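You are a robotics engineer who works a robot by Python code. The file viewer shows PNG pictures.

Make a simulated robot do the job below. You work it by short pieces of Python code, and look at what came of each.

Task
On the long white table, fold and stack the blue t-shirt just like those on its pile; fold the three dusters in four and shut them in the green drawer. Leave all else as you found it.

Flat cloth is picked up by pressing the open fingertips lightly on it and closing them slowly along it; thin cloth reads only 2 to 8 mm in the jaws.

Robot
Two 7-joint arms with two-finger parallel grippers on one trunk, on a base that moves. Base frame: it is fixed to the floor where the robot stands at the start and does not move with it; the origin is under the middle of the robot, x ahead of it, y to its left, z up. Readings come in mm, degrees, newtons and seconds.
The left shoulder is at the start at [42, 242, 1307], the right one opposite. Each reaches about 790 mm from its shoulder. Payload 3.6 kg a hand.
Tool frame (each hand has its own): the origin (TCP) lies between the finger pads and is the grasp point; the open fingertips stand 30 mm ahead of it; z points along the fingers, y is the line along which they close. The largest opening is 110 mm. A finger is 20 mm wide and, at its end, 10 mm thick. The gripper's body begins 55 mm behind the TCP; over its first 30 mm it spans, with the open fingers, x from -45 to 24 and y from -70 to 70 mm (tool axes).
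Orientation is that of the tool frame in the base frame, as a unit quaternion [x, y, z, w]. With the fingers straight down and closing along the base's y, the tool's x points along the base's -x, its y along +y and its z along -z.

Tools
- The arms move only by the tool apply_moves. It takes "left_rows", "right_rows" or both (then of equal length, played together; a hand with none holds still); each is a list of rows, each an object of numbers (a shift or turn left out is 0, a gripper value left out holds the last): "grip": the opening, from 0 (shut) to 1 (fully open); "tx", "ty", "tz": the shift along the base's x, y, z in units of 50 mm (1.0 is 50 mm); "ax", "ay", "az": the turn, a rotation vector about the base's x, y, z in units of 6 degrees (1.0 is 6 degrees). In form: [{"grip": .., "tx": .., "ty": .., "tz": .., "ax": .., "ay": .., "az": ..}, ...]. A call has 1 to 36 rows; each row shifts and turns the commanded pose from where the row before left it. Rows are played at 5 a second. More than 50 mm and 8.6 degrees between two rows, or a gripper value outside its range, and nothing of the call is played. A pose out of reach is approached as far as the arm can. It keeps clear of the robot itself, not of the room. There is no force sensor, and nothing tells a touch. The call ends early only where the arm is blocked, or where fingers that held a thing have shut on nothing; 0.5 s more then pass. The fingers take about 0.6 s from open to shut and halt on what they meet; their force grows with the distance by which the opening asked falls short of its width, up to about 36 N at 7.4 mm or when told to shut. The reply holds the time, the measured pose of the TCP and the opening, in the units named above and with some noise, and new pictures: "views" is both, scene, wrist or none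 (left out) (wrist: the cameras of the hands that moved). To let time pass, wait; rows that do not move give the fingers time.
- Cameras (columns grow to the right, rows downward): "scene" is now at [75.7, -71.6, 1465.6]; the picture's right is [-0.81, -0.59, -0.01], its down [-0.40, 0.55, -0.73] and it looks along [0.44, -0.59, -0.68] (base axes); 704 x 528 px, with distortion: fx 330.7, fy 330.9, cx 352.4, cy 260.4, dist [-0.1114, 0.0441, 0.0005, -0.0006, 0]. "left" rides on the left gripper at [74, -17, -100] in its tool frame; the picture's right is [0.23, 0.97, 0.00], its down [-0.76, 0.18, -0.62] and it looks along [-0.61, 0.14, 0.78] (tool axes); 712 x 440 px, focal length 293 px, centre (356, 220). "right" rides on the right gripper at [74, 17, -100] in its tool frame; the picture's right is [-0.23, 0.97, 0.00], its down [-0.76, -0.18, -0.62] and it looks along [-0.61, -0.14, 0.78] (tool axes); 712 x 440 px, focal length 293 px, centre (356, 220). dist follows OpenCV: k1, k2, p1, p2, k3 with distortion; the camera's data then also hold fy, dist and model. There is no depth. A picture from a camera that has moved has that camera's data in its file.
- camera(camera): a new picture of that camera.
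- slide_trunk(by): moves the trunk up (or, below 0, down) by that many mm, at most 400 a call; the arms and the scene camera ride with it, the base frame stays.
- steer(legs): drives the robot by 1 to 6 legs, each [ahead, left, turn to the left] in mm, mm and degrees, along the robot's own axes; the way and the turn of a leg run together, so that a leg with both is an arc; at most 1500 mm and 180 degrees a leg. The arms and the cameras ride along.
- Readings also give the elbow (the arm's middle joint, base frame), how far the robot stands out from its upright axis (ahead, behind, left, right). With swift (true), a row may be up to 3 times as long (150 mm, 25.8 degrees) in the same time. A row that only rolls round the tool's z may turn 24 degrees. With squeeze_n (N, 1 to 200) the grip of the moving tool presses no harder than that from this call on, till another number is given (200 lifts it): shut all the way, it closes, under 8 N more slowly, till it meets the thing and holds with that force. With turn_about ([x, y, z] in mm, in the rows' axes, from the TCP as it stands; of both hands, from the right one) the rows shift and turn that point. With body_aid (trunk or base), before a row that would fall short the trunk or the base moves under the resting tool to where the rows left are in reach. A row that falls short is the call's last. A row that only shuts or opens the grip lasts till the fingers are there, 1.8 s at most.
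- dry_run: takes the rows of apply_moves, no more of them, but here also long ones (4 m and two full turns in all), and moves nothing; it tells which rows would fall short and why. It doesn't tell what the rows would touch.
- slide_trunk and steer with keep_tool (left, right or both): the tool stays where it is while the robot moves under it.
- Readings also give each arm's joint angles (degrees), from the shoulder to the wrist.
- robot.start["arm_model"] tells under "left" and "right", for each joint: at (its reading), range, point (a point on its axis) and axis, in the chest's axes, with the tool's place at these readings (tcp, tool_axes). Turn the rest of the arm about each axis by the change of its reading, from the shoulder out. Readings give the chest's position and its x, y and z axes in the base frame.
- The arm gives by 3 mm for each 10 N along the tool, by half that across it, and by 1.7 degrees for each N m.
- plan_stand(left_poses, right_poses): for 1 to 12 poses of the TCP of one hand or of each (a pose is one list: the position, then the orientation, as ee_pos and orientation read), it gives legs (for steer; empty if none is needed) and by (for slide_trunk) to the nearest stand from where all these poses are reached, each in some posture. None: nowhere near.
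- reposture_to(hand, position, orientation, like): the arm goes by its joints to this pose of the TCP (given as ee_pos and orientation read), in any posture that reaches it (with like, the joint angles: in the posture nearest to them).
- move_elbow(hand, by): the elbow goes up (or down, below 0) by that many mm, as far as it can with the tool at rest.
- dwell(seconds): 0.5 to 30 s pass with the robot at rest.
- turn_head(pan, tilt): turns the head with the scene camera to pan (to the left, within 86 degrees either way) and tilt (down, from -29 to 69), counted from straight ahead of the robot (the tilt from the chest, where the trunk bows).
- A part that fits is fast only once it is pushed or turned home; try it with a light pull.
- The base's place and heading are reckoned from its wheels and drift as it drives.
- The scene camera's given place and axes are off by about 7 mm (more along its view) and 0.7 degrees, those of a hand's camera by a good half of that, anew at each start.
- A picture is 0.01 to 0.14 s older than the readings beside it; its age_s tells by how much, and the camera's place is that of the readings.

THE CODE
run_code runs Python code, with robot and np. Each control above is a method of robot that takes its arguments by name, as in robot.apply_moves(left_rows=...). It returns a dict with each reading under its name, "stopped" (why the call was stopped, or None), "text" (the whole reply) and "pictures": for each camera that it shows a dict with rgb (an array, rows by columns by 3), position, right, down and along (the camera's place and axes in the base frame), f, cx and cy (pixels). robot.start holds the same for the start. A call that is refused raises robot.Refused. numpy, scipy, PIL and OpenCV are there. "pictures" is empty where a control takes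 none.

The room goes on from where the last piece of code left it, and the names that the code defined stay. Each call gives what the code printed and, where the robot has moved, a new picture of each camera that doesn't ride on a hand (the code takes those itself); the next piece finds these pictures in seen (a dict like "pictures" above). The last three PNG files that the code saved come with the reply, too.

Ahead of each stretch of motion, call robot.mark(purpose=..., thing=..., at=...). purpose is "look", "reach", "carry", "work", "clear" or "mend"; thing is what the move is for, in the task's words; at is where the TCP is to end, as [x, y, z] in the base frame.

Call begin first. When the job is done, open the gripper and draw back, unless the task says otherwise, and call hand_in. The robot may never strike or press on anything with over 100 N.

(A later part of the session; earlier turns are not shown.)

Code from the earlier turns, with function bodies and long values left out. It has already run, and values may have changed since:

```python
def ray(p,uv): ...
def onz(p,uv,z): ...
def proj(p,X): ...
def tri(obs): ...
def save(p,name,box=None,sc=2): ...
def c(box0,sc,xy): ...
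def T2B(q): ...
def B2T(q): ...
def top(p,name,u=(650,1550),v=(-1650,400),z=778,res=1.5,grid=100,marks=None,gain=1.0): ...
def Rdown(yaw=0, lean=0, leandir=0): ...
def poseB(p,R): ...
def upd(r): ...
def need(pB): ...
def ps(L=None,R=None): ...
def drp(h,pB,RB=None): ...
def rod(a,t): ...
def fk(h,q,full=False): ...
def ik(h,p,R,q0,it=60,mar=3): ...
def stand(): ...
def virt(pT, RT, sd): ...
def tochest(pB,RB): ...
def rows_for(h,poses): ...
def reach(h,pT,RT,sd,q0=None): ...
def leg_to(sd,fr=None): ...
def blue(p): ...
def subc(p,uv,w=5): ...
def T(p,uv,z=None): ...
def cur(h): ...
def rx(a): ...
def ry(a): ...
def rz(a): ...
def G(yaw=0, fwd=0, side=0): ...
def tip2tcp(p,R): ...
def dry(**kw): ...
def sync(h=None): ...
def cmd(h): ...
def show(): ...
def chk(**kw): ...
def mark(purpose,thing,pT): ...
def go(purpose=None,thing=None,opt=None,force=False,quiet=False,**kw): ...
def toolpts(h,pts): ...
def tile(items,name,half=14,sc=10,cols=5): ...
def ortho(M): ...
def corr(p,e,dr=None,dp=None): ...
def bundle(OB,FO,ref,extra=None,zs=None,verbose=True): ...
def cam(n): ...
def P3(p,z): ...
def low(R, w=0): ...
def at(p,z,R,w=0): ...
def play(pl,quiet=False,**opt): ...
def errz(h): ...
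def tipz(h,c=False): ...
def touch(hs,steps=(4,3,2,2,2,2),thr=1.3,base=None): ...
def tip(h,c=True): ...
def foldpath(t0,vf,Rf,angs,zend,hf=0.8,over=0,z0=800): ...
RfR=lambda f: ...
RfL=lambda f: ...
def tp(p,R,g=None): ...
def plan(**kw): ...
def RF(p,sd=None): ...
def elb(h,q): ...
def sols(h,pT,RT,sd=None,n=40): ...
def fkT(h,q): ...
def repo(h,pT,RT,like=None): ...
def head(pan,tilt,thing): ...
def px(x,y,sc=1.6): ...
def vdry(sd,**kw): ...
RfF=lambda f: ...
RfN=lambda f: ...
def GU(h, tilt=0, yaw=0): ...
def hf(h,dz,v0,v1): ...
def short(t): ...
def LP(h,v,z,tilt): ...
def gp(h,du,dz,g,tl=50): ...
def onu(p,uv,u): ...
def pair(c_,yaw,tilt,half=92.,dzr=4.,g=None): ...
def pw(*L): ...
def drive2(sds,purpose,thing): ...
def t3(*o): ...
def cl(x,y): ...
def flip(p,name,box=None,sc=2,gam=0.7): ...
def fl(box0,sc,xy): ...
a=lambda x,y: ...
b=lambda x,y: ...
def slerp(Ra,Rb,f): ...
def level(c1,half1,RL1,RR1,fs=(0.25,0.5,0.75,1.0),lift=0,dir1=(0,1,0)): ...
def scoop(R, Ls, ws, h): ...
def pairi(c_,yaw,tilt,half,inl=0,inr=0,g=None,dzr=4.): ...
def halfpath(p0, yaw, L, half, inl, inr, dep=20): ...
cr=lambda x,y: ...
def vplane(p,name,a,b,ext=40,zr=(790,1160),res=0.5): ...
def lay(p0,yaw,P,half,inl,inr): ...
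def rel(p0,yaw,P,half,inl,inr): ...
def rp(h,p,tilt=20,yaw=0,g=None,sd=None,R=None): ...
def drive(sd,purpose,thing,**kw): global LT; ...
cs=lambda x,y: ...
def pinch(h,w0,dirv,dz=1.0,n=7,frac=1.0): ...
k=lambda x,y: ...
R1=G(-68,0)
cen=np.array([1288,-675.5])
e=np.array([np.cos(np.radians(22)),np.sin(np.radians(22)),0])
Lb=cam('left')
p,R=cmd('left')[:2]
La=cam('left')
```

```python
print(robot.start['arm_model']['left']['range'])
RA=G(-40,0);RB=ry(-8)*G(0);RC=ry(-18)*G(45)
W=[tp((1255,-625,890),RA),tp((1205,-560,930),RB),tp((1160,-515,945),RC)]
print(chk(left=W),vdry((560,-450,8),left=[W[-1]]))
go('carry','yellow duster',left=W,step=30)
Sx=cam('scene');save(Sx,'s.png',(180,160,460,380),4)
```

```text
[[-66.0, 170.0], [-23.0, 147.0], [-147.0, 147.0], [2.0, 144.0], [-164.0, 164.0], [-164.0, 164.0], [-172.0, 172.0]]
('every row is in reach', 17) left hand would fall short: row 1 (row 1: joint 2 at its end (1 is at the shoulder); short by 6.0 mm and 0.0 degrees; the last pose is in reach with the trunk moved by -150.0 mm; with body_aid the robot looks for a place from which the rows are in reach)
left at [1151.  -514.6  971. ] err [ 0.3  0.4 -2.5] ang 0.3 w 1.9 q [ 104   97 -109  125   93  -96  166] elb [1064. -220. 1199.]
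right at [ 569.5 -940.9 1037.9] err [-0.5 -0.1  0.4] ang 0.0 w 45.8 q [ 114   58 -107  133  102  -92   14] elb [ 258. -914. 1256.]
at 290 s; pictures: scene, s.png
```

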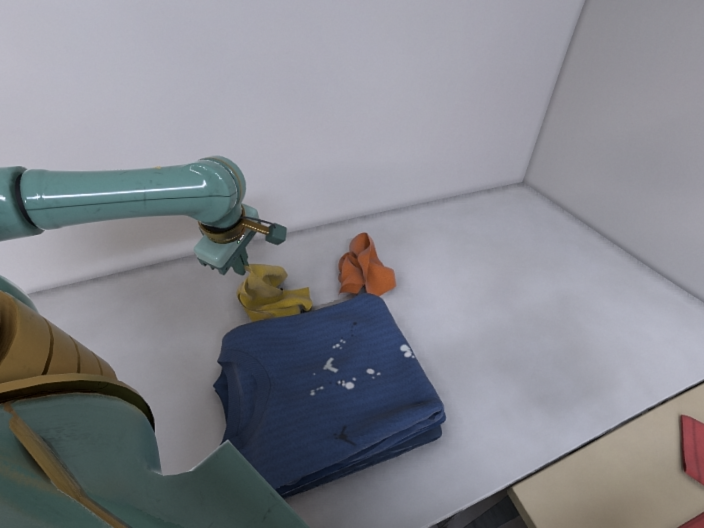

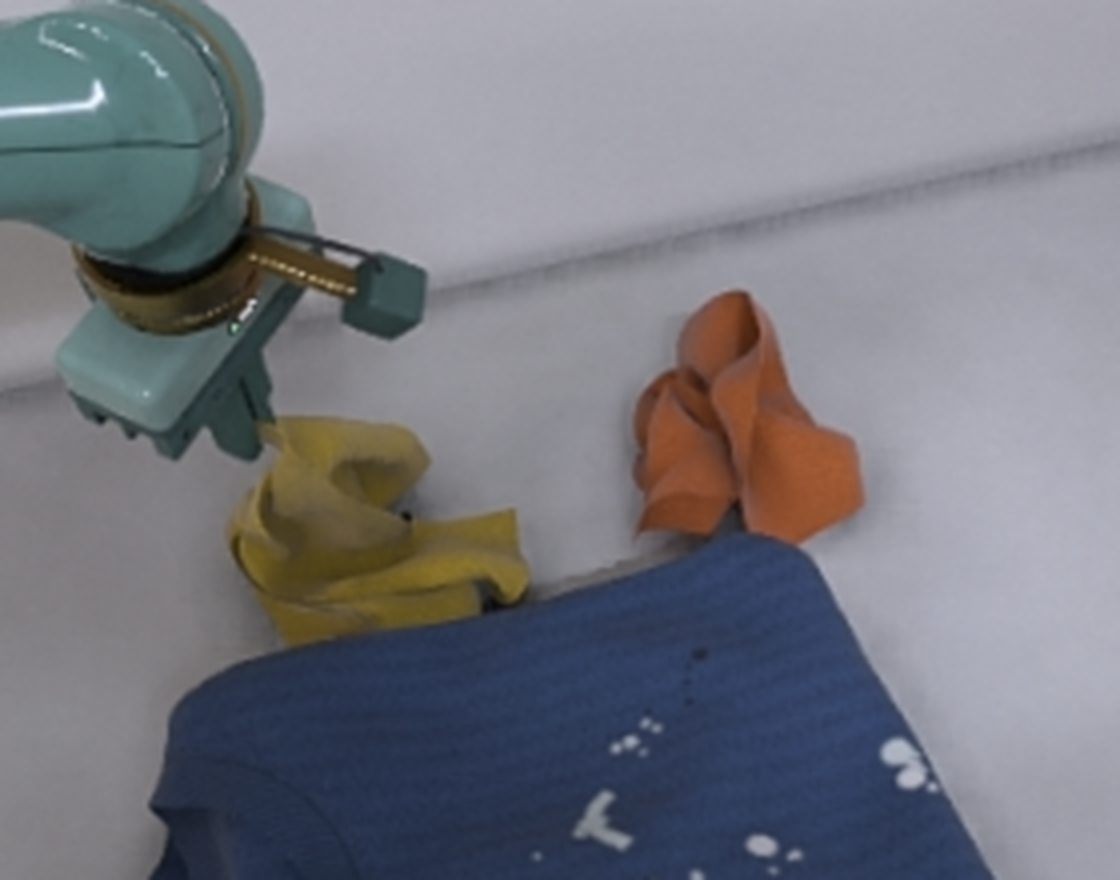

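```python
Y2=T(Sx,c((180,160),4,(514,510)),802);print(Y2)
La=cam('left');save(La,'l.png',None,1.6)
pl,Rl=cmd('left')[:2]
R2=GU('right',0,0)
for sd in[(572,-462,0),(565,-455,3),(572,-470,-3),(560,-470,2),(575,-475,2)]:
    print(sd,vdry(sd,left=[(pl,Rl,None)]),'|',vdry(sd,right=[tp((Y2[0],Y2[1]+12,880),R2),tp((Y2[0]+4,Y2[1]+12,800),R2)]))
```

```text
[1204.6 -642.1  802. ]
(572, -462, 0) left hand would fall short: row 1 (row 1: joint 3, 7 at its end (1 is at the shoulder); short by 523.0 mm and 53.0 degrees; another posture of the arm reaches the last pose; with body_aid the robot looks for a place from which the rows are in reach) | right hand would fall short: row 2 (row 2: the arm is stretched; short by 13.0 mm and 0.0 degrees; the last pose is in reach with the trunk moved by -100.0 mm; with body_aid the robot looks for a place from which the rows are in reach)
(565, -455, 3) left hand would fall short: row 1 (row 1: joint 3, 7 at its end (1 is at the shoulder); short by 569.0 mm and 57.0 degrees; another posture of the arm reaches the last pose; with body_aid the robot looks for a place from which the rows are in reach) | every row is in reach
(572, -470, -3) left hand would fall short: row 1 (row 1: joint 3, 7 at its end (1 is at the shoulder); short by 486.0 mm and 49.0 degrees; another posture of the arm reaches the last pose; with body_aid the robot looks for a place from which the rows are in reach) | right hand would fall short: row 2 (row 2: the arm is stretched; short by 59.0 mm and 0.0 degrees; the last pose is in reach with the trunk moved by -150.0 mm; with body_aid the robot looks for a place from which the rows are in reach)
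(560, -470, 2) left hand would fall short: row 1 (row 1: joint 3, 7 at its end (1 is at the shoulder); short by 536.0 mm and 54.0 degrees; another posture of the arm reaches the last pose; with body_aid the robot looks for a place from which the rows are in reach) | right hand would fall short: row 2 (row 2: the arm is stretched; short by 26.0 mm and 0.0 degrees; the last pose is in reach with the trunk moved by -100.0 mm; with body_aid the robot looks for a place from which the rows are in reach)
(575, -475, 2) left hand would fall short: row 1 (row 1: joint 3, 7 at its end (1 is at the shoulder); short by 527.0 mm and 54.0 degrees; another posture of the arm reaches the last pose; with body_aid the robot looks for a place from which the rows are in reach) | every row is in reach
at 290 s; pictures: scene, l.png
```

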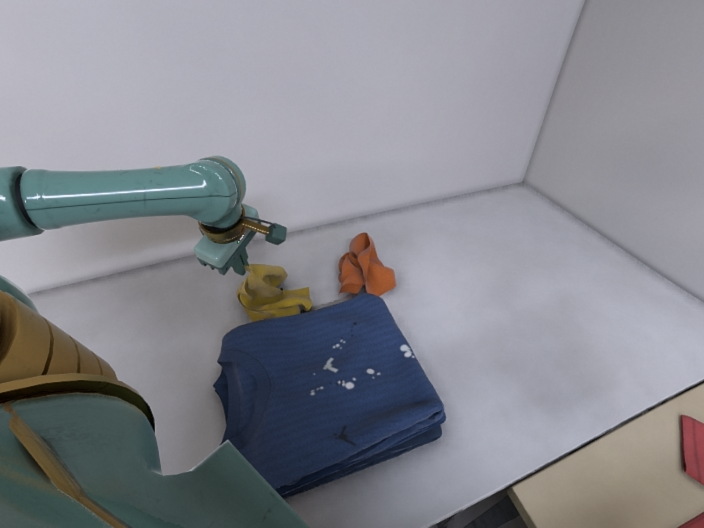

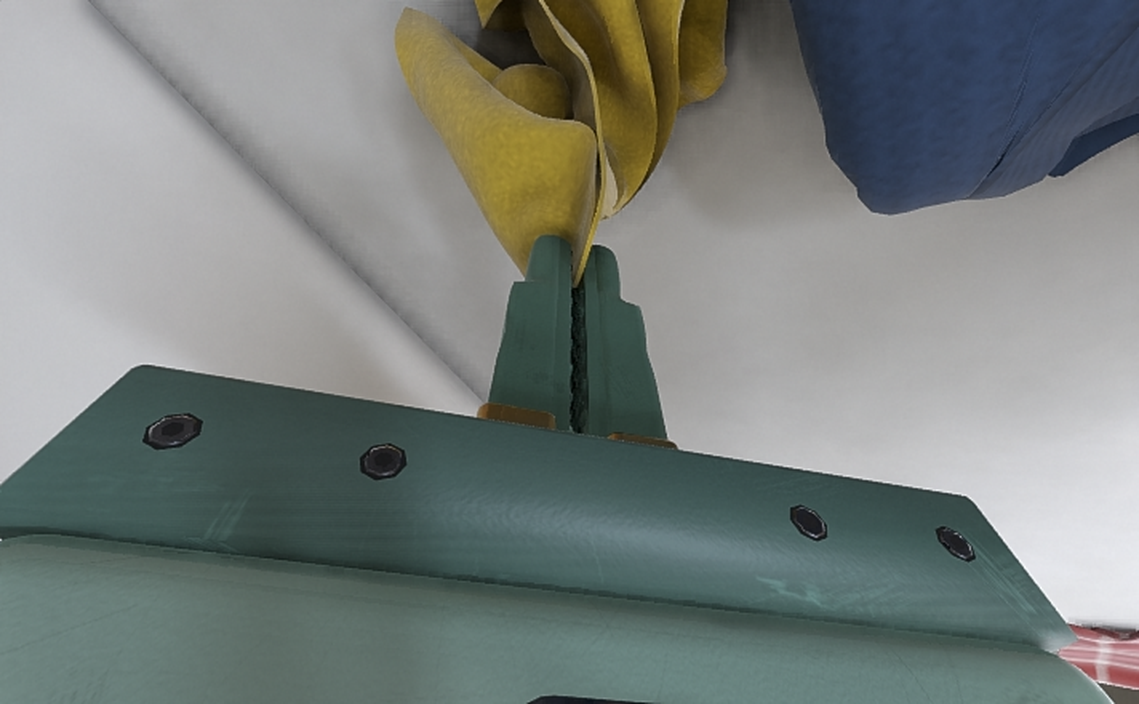

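```python
def arcposes(p,R,sd1,n=6):
    s0=stand();out=[]
    for f in np.linspace(0,1,n+1)[1:]:
        s=s0+(np.array(sd1,float)-s0)*f
        pr=rz(-s[2]).apply(p-np.r_[s[:2],0]);out.append((RF(pr,s0),rz(s0[2]-s[2])*R,None))
    return out
for t_,R_ in(((1160,-515,945),RC),((1150,-490,945),ry(-20)*G(25)),((1140,-480,940),ry(-22)*G(20))):
    p_,_,_=tp(t_,R_)
    print(chk(left=[(p_,R_,None)]+arcposes(p_,R_,(570,-458,5))))
```

```text
('every row is in reach', 19)
('every row is in reach', 20)
('every row is in reach', 21)
at 290 s; pictures: scene
```

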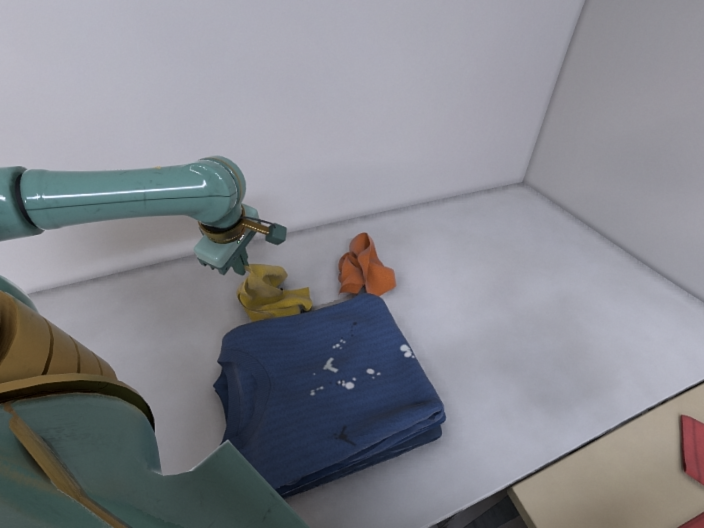

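```python
go('reach','yellow duster: near corner',left=[tp((1152,-495,945),ry(-20)*G(28))],right=[rp('right',(480,-320,990),10,0,42)],quiet=True)
Sx=drive((568,-458,5),'reach','yellow duster: near corner',keep_tool='left');show()
Sx=head(-14,44,'yellow duster');save(Sx,'s.png',(220,150,500,370),4)
```

```text
['stands out: [590.0, 300.0, 290.0, 590.0]'] None stand [ 563.8 -451.9    4.5]
left at [1140.7 -501.4  970.1] err [0. 0. 0.] ang 0.0 w 1.9 q [ 94  -7 -98  60  98 -85 119] elb [ 923. -250. 1189.]
right at [1063.3 -736.1 1021.1] err [0. 0. 0.] ang 0.0 w 42.8 q [ 110   62 -106  111  113  -92  -13] elb [ 838. -938. 1240.]
at 303 s; pictures: scene, s.png
```

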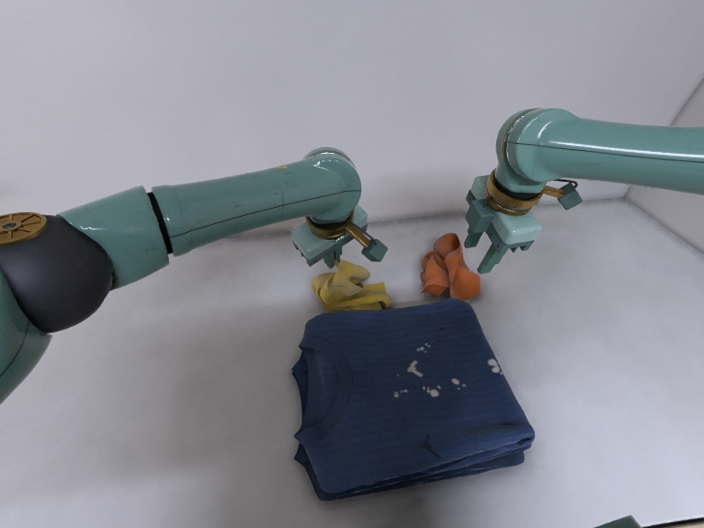

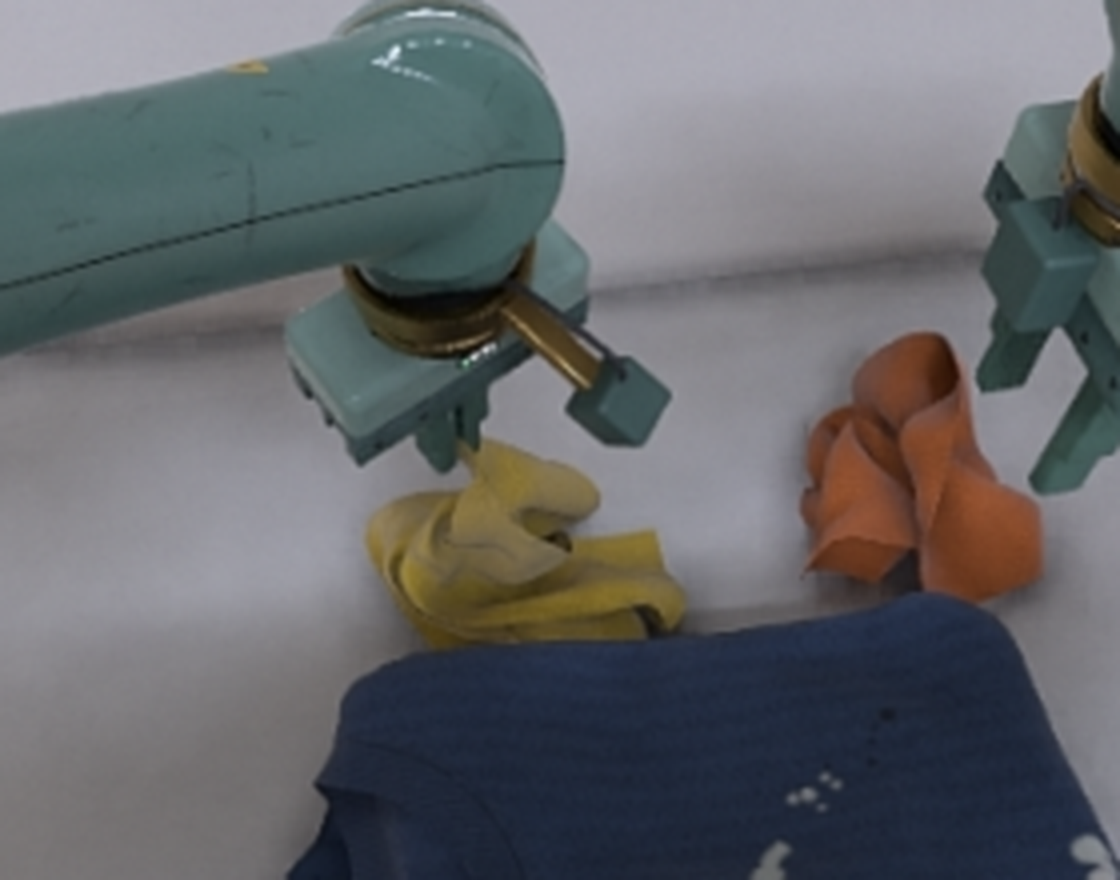

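```python
Y2=T(Sx,c((220,150),4,(656,531)),802);print(Y2)
R2=GU('right',6,5)
print(chk(right=[tp((Y2[0]-15,Y2[1]-15,880),R2,42),tp((Y2[0]-6,Y2[1]+14,800),GU('right',0,5))]))
go('reach','yellow duster: near corner',right=[tp((Y2[0]-18,Y2[1]-18,885),R2,42)])
Ra=cam('right');save(Ra,'r.png',None,1.9)
```

```text
[1207.4 -621.1  802. ]
('every row is in reach', 9)
left at [1140.7 -501.4  970.2] err [ 0.  -0.1  0.1] ang 0.1 w 1.9 q [ 94  -7 -98  60  98 -85 119] elb [ 922. -250. 1189.]
right at [1188.9 -639.1  913.9] err [ 2.6  0.2 -0.9] ang 0.3 w 42.8 q [  92   28 -103   64  112  -83  -29] elb [ 944. -790. 1178.]
at 305 s; pictures: scene, r.png
```

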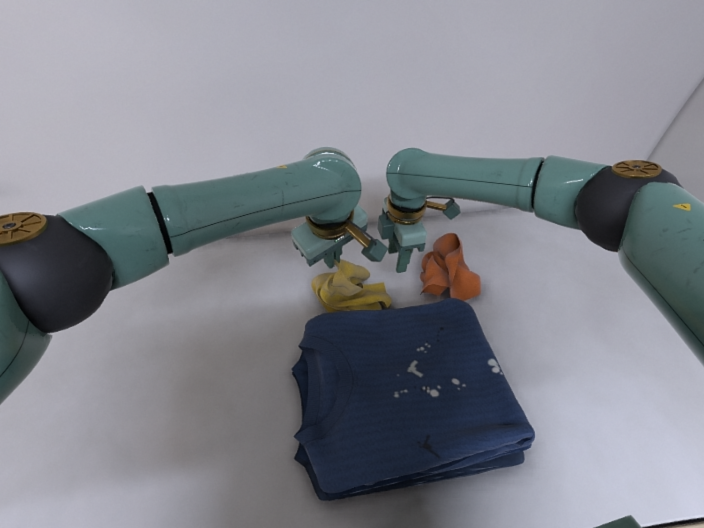

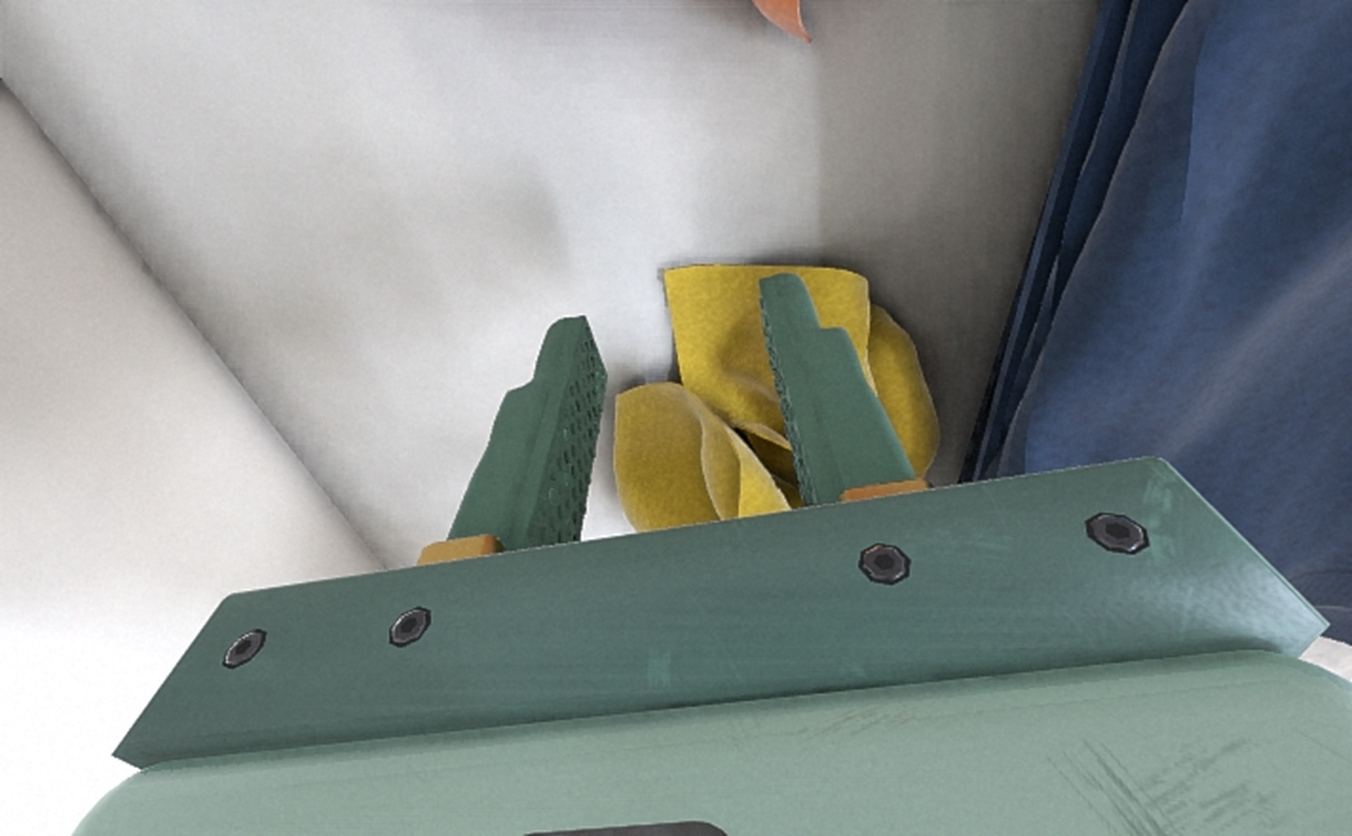

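```python
Sx=cam('scene');save(Sx,'s.png',(330,255,410,320),13)
k=lambda x,y:c((0,0),1.9,(x,y))
print(t3((Ra,k(665,269)),(Sx,c((220,150),4,(656,531)))),T(Ra,k(665,269),803),T(Ra,k(681,380),803),T(Ra,k(760,266),803),T(Ra,k(865,277),803))
top(Ra,'t.png',u=(1100,1260),v=(-660,-500),z=803,res=0.18,grid=20);
```

```text
(array([1208., -620.,  802.]), [1.0, 1.0]) [1208.7 -620.   803. ] [1209.9 -565.2  803. ] [1171.1 -617.8  803. ] [1131.2 -609.5  803. ]
at 305 s; pictures: s.png, t.png
```

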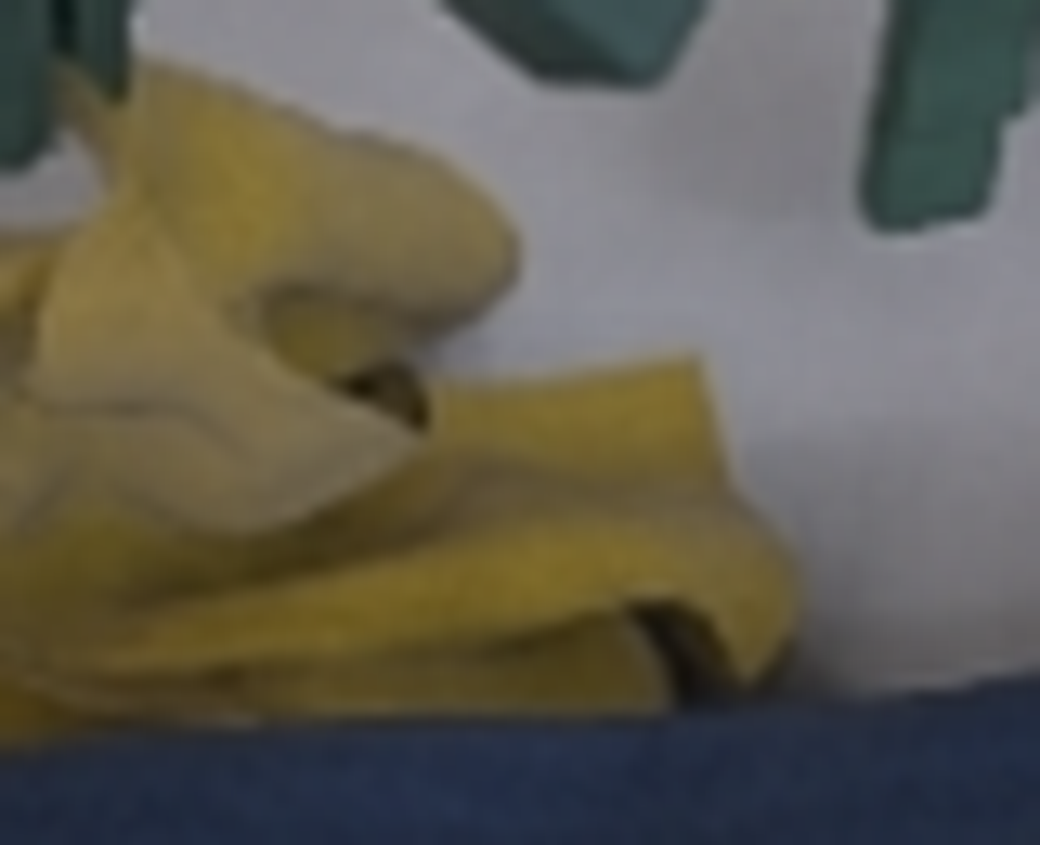

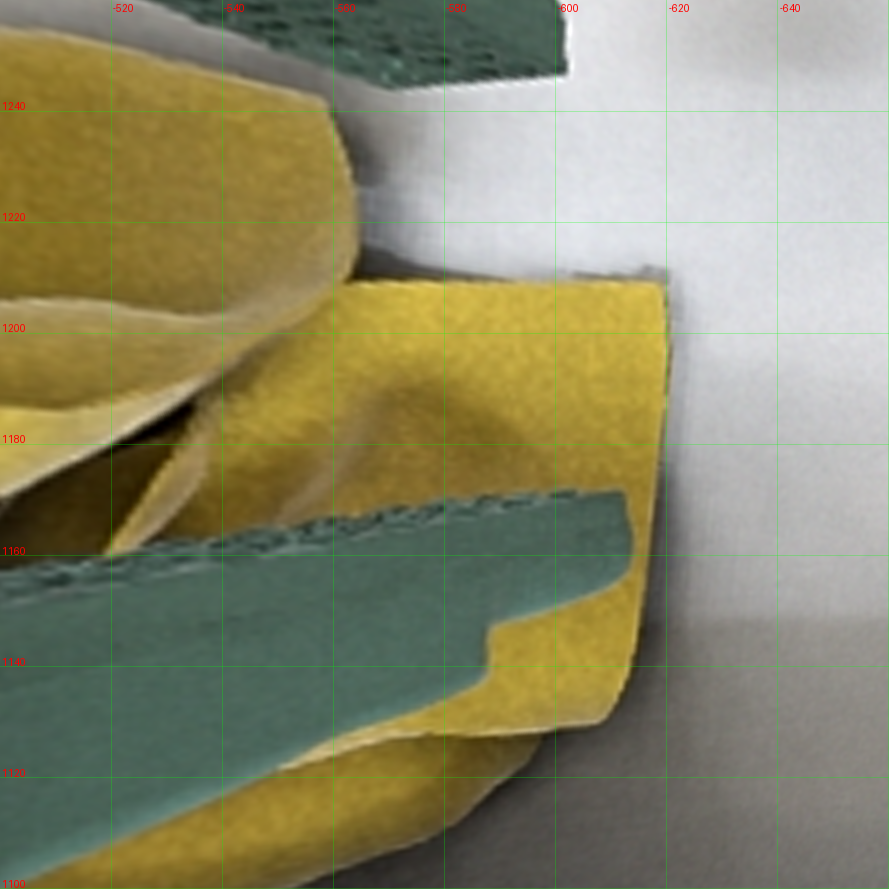

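```python
R2=GU('right',-1.2,0)
cen=np.array([1192,-606.5])
if go('reach','yellow duster: near corner',right=[(at(cen,845,R2),R2,50),(at(cen,809,R2),R2,50)],step=22,quiet=True) is not False:
    touch(['right'],steps=(4,2,2,2,2),thr=1.4)
    Ra=cam('right');save(Ra,'r.png',(200,20,520,260),3.2)
    e=np.array([-1.,0,0]);p,R=cmd('right')[:2]
    play(plan(right=[(p+e*(50-w)/2,R,w) for w in(45,40,35,30,25)],nmin=5))
    Rb=cam('right');save(Rb,'r2.png',(200,20,520,260),3.2)
```

```text
{'right': ('cmd 804.5', 'meas 804.5', 'lag 0.9')}
{'right': ('cmd 802.5', 'meas 802.0', 'lag 0.4')}
{'right': ('cmd 800.5', 'meas 801.7', 'lag 2.1')}
left at [1140.6 -501.4  970.3] err [-0.1 -0.   0.2] ang 0.1 w 1.9 q [ 94  -7 -98  60  98 -85 119] elb [ 923. -250. 1189.]
right at [1182.6 -606.2  832.4] err [2.5 0.3 1.3] ang 0.3 w 23.6 q [  83   14 -104   42  118  -82  -34] elb [ 949. -718. 1126.]
at 310 s; pictures: scene, r.png, r2.png
```

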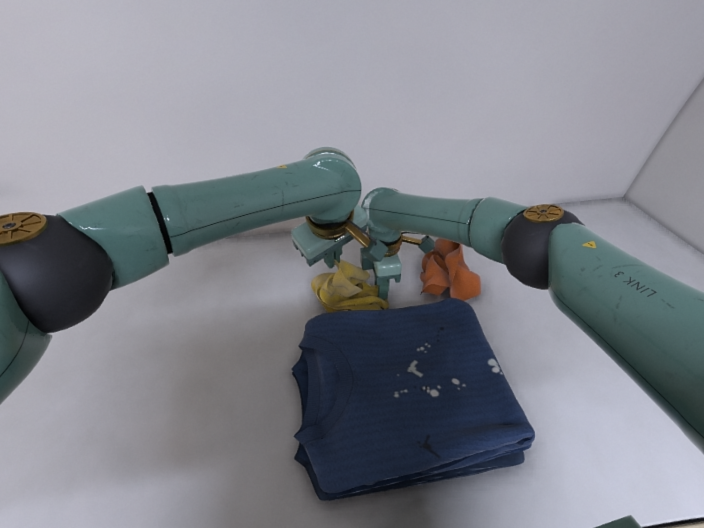

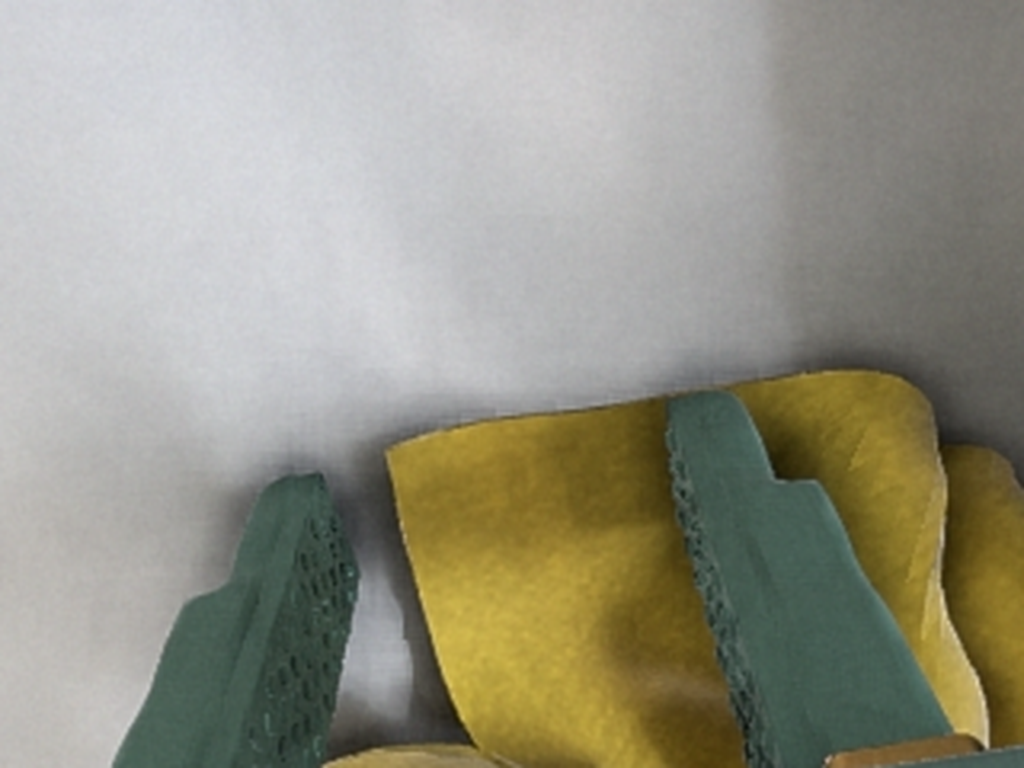

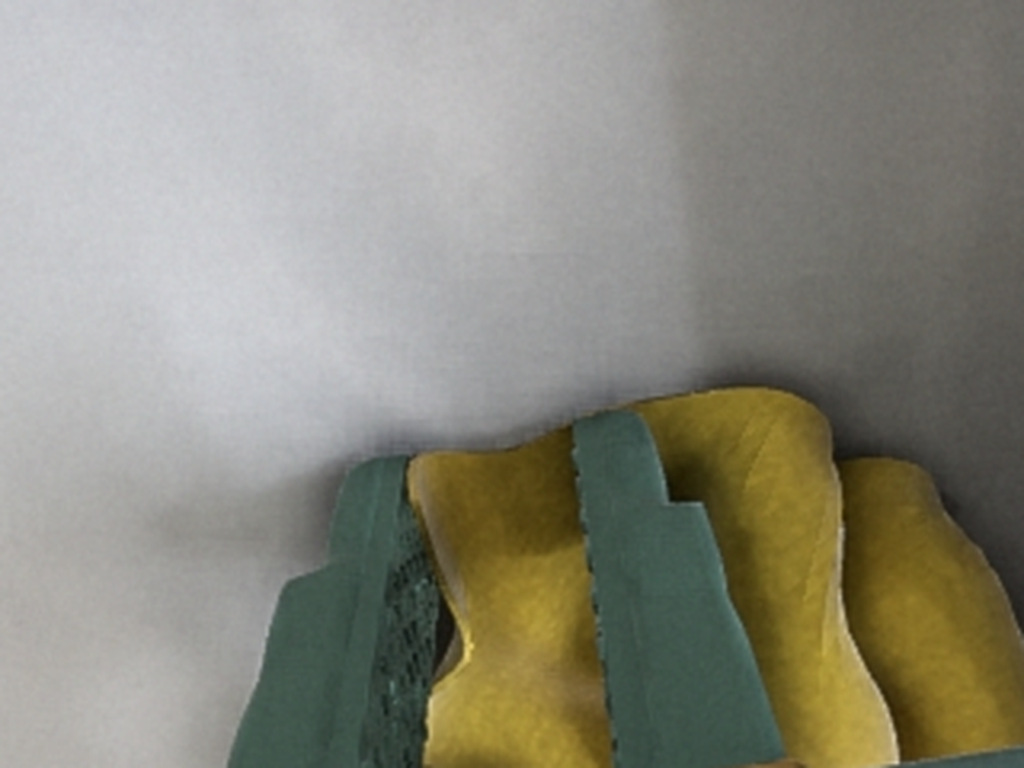

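```python
p,R=cmd('right')[:2]
play(plan(right=[(p+e*(25-w)/2*0.8,R,w) for w in(19,13,6,0,0)],nmin=5),True)
p,R=cmd('right')[:2]
go('carry','yellow duster',right=[(p+[0,-4,40],GU('right',3,0),None)],step=16)
Rb=cam('right');save(Rb,'r2.png',(200,20,520,260),3.2)
```

```text
left at [1140.8 -501.4  970.2] err [ 0.1 -0.1  0.1] ang 0.1 w 1.9 q [ 94  -6 -98  60  98 -85 119] elb [ 923. -250. 1189.]
right at [1172.1 -610.9  870.8] err [ 2.  -0.4 -0.3] ang 0.2 w 2.2 q [  88   23 -105   61  112  -81  -23] elb [ 948. -764. 1156.]
at 313 s; pictures: scene, r2.png
```

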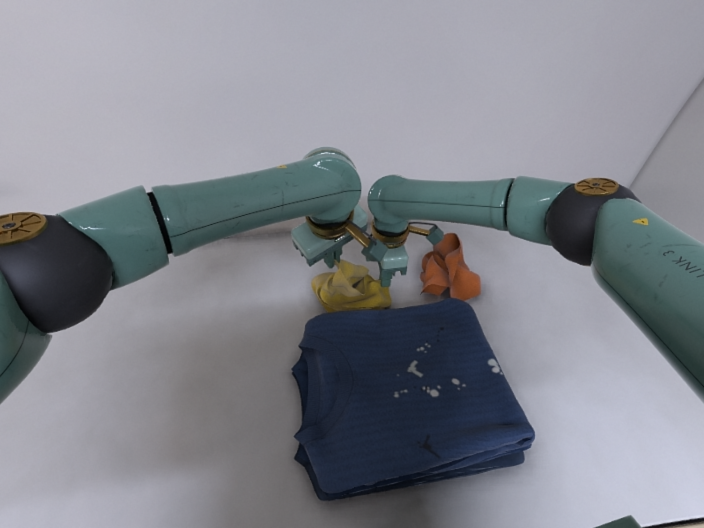

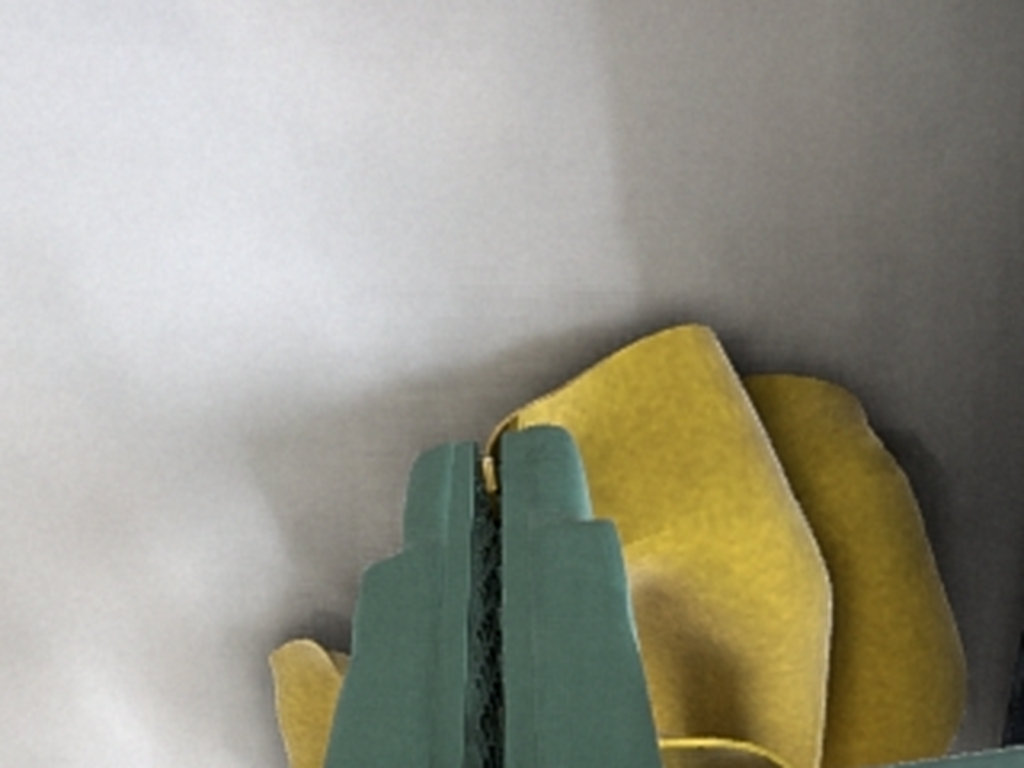

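```python
for yl in(45,35,25):
    W=dict(left=[tp((1155,-470,1010),ry(-20)*G(yl-5)),tp((1150,-435,1110),ry(-27)*G(yl)),tp((1130,-420,1205),ry(-32)*G(yl))],right=[tp((1172,-640,970),GU('right',10)),tp((1160,-660,1100),GU('right',22)),tp((1130,-665,1205),GU('right',28))])
    r=chk(**W);print(yl,r)
    if 'every' in r[0]:break
go('carry','yellow duster: lift it by two corners',**W,step=35)
Sx=cam('scene');save(Sx,'s.png',None,1.7)
```

```text
45 ('every row is in reach', 11)
left at [1115.7 -419.7 1230.9] err [1.6 0.3 0.5] ang 0.4 w 1.9 q [ 122   12  -91   83  117 -102  144] elb [ 890. -152. 1342.]
right at [1118.1 -665.3 1229.9] err [ 2.2 -0.3 -1.6] ang 0.2 w 2.2 q [ 131   46 -101  100  124 -103   -1] elb [ 864. -878. 1338.]
at 317 s; pictures: scene, s.png
```

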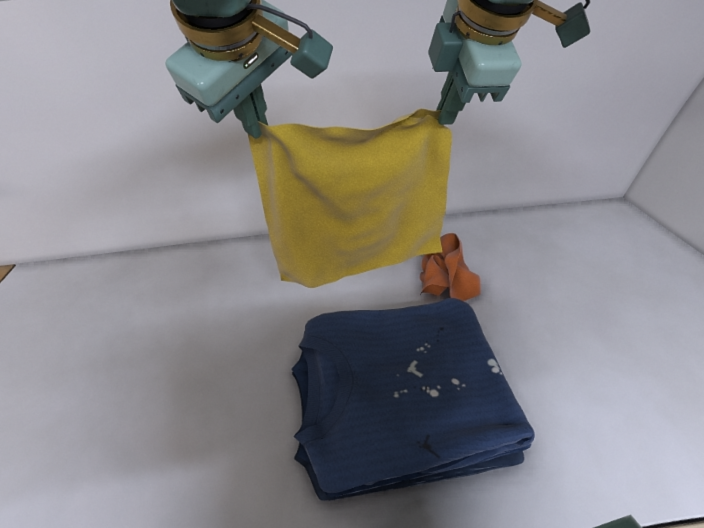

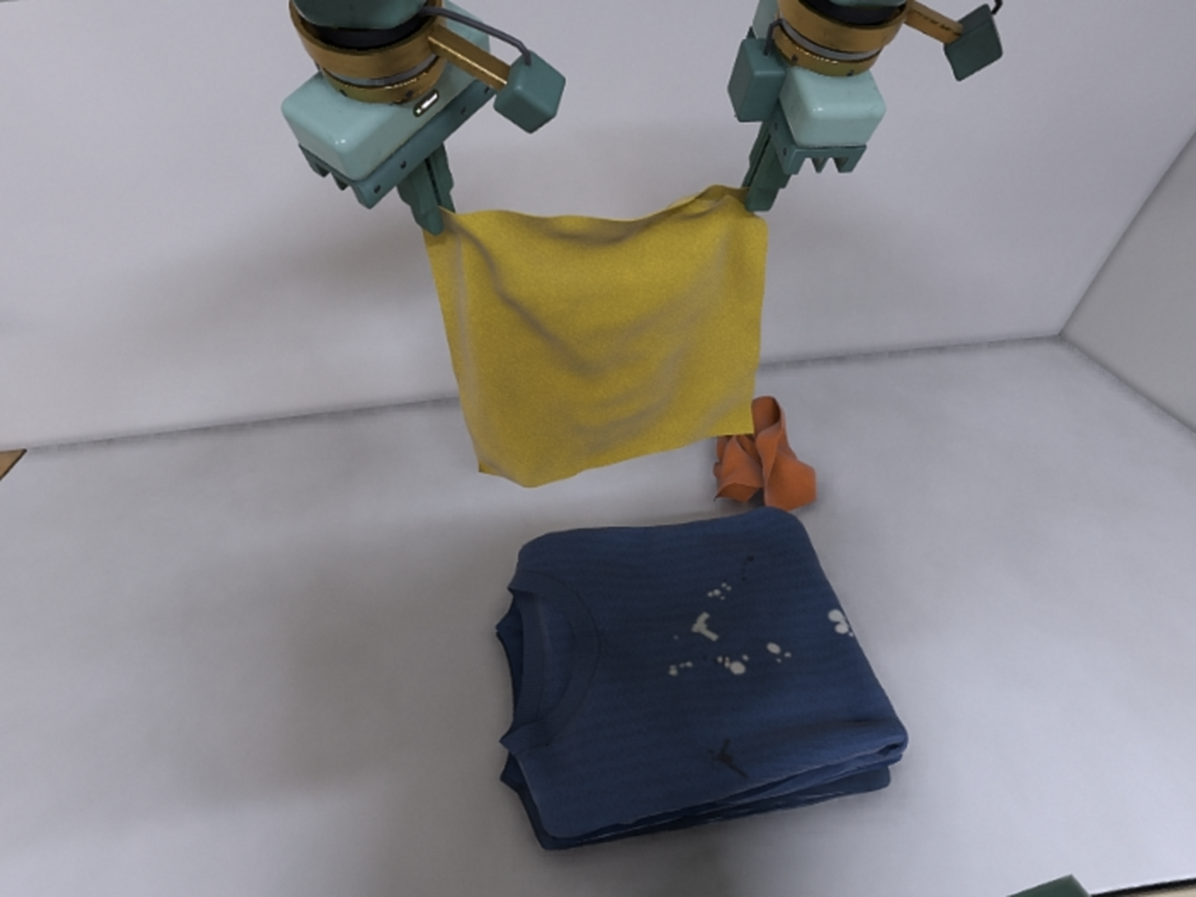

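```python
Sx=cam('scene');vplane(Sx,'t.png',tip('left'),tip('right'),ext=70,zr=(860,1260),res=0.45)
La=cam('left');Ra=cam('right');save(La,'l.png',(200,0,520,290),3);save(Ra,'r.png',(200,0,520,290),3)
```

```text
at 317 s; pictures: t.png, l.png, r.png
```

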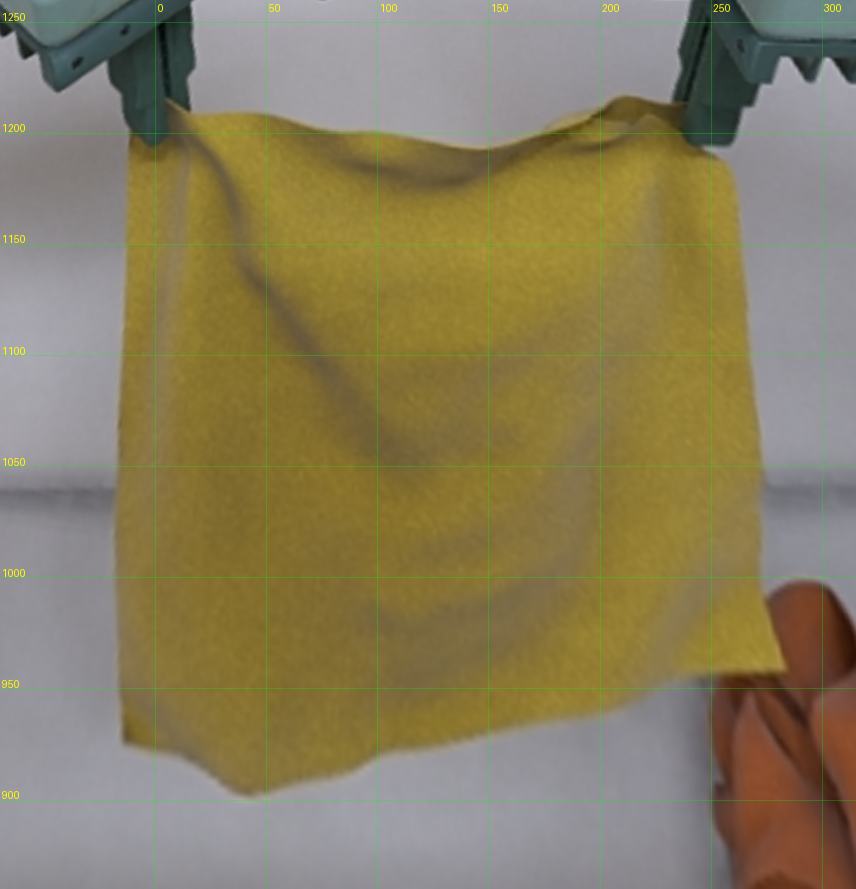

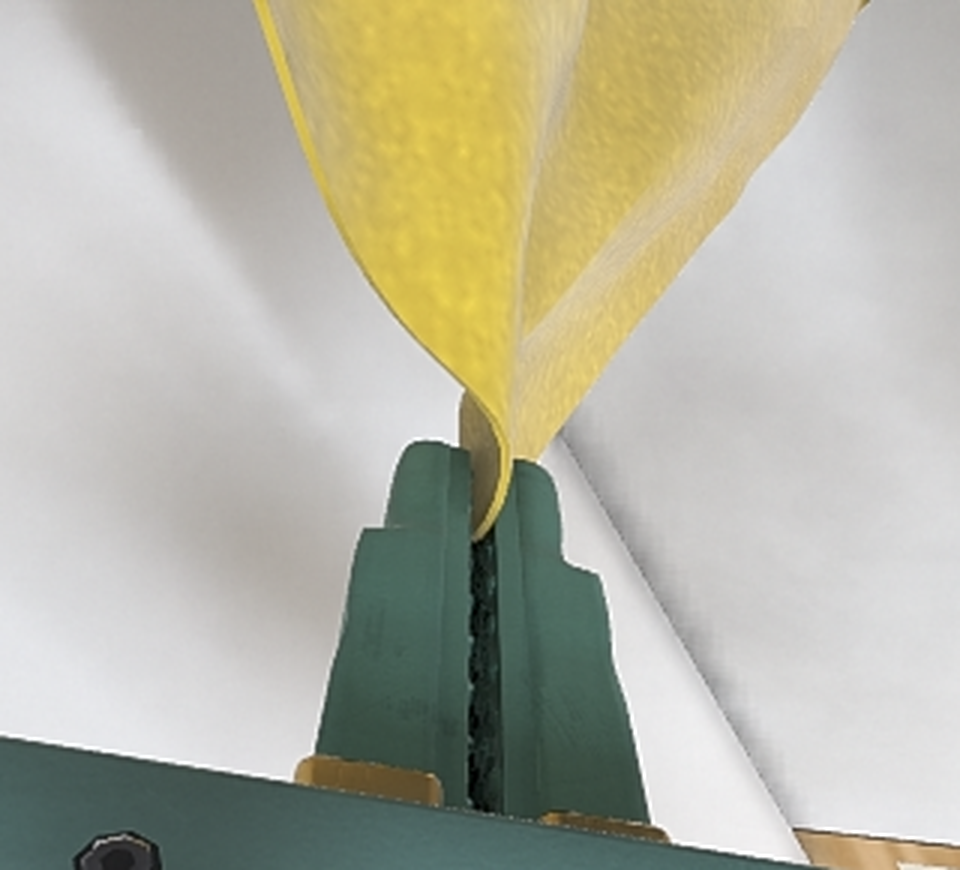

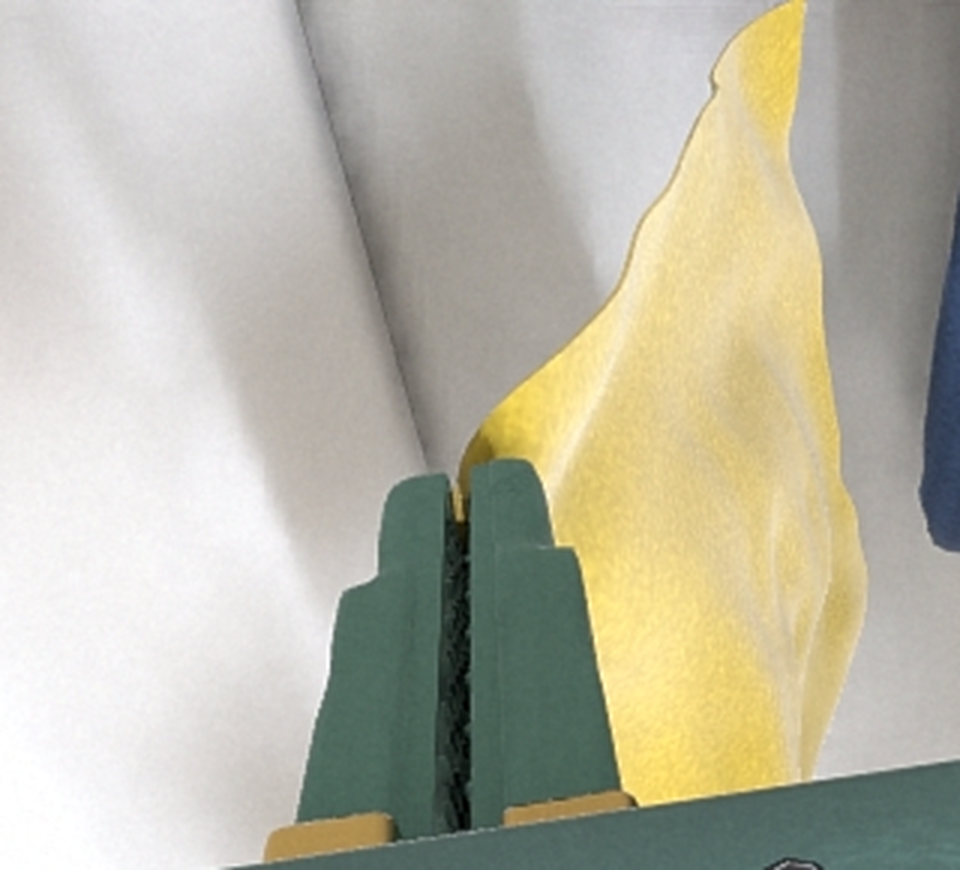

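```python
TW={'left':-90,'right':90}
def pairi(c_,yaw,tilt,half,inl=0,inr=0,g=None,dzr=4.):
    o={}
    for h,sg,i in(('left',1,inl),('right',-1,inr)):
        R=rz(yaw)*ry(-tilt)*rx(-sg*i)*G(TW[h])
        o[h]=tp(np.array(c_,float)+rz(yaw).apply([0,sg*half,0])+[0,0,dzr if h=='right' else 0],R,g)
    return o
s0=stand();sd=np.array([510,100,-60.])
def toS(H,sd):
    # express poses meant for stand sd at the present stand
    s0=stand();out=[]
    for o in H:
        out.append({h:(RF(rz(-sd[2]).apply(o[h][0]-np.r_[sd[:2],0]),s0),rz(s0[2]-sd[2])*o[h][1],o[h][2]) for h in o})
    return out
for tw in(90,75,60):
    TW['left']=tw
    H=lay((826,-215),-90,[(-30,380,20),(-35,300,12),(-10,262,8),(60,222,5),(140,165,4),(160,125,4),(105,82,14),(62,50,22),(18,14,30),(-5,60,15)],132,0,2,)
    H2=toS(H,sd)
    print(tw,chk(**pw(*H2[:1])),dry(**pw(*H2)) if 0 else chk(**pw(*H2)))
```

```text
90 ('every row is in reach', 10) ('every row is in reach', 27)
75 ('every row is in reach', 10) ('every row is in reach', 27)
60 ('every row is in reach', 10) ('every row is in reach', 27)
at 317 s; pictures: scene
```

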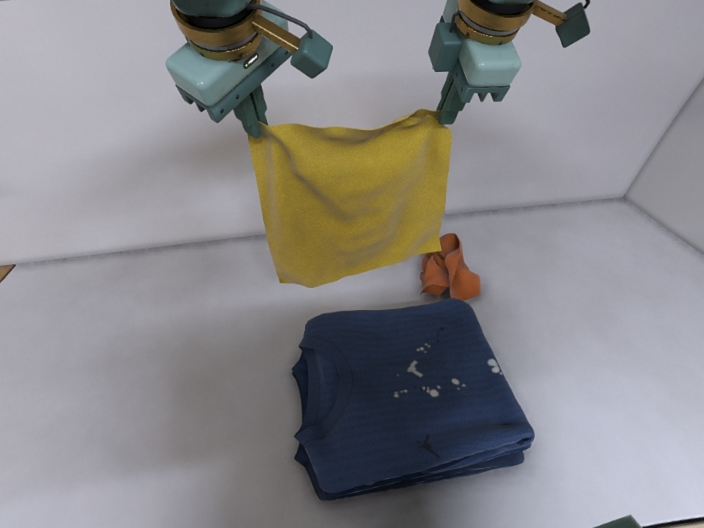

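```python
TW['left']=82
H=lay((826,-215),-90,[(-30,380,20)],131,0,2);H2=toS(H,sd)
mid=pairi((1075,-430,1205),-8,26,127,0,1);mid['left']=tp(mid['left'][0]+30*mid['left'][1].apply([0,0,1]),rz(-8)*ry(-28)*G(62))
go('carry','yellow duster: to its place at the table edge',**pw(mid,H2[0]),step=35)
Sx=drive(tuple(sd),'carry','yellow duster: to its place at the table edge')
Sx=head(8,52,'yellow duster');save(Sx,'s.png',None,1.6);vplane(Sx,'t.png',tip('left'),tip('right'),ext=70,zr=(840,1240),res=0.45)
top(Sx,'t2.png',u=(600,1100),v=(-550,100),z=800,res=0.7,grid=50);print(tip('left'),tip('right'))
```

```text
left at [1005.9 -166.8 1209. ] err [1.7 0.3 0.8] ang 0.2 w 1.9 q [ 124   61  -90  110  137 -106  138] elb [ 751.   60. 1290.]
right at [ 892.3 -404.5 1210.5] err [ 1.3  0.1 -1.7] ang 0.3 w 2.2 q [ 150    0 -102  105  153  -97   63] elb [ 839. -651. 1456.]
['stands out: [500.0, 310.0, 560.0, 300.0]', 'cut short: leg 1'] None stand [508.6  96.9 -59.2]
[ 968.5 -179.2 1180.2] [ 706.6 -184.6 1182.7]
at 327 s; pictures: scene, s.png, t.png, t2.png
```

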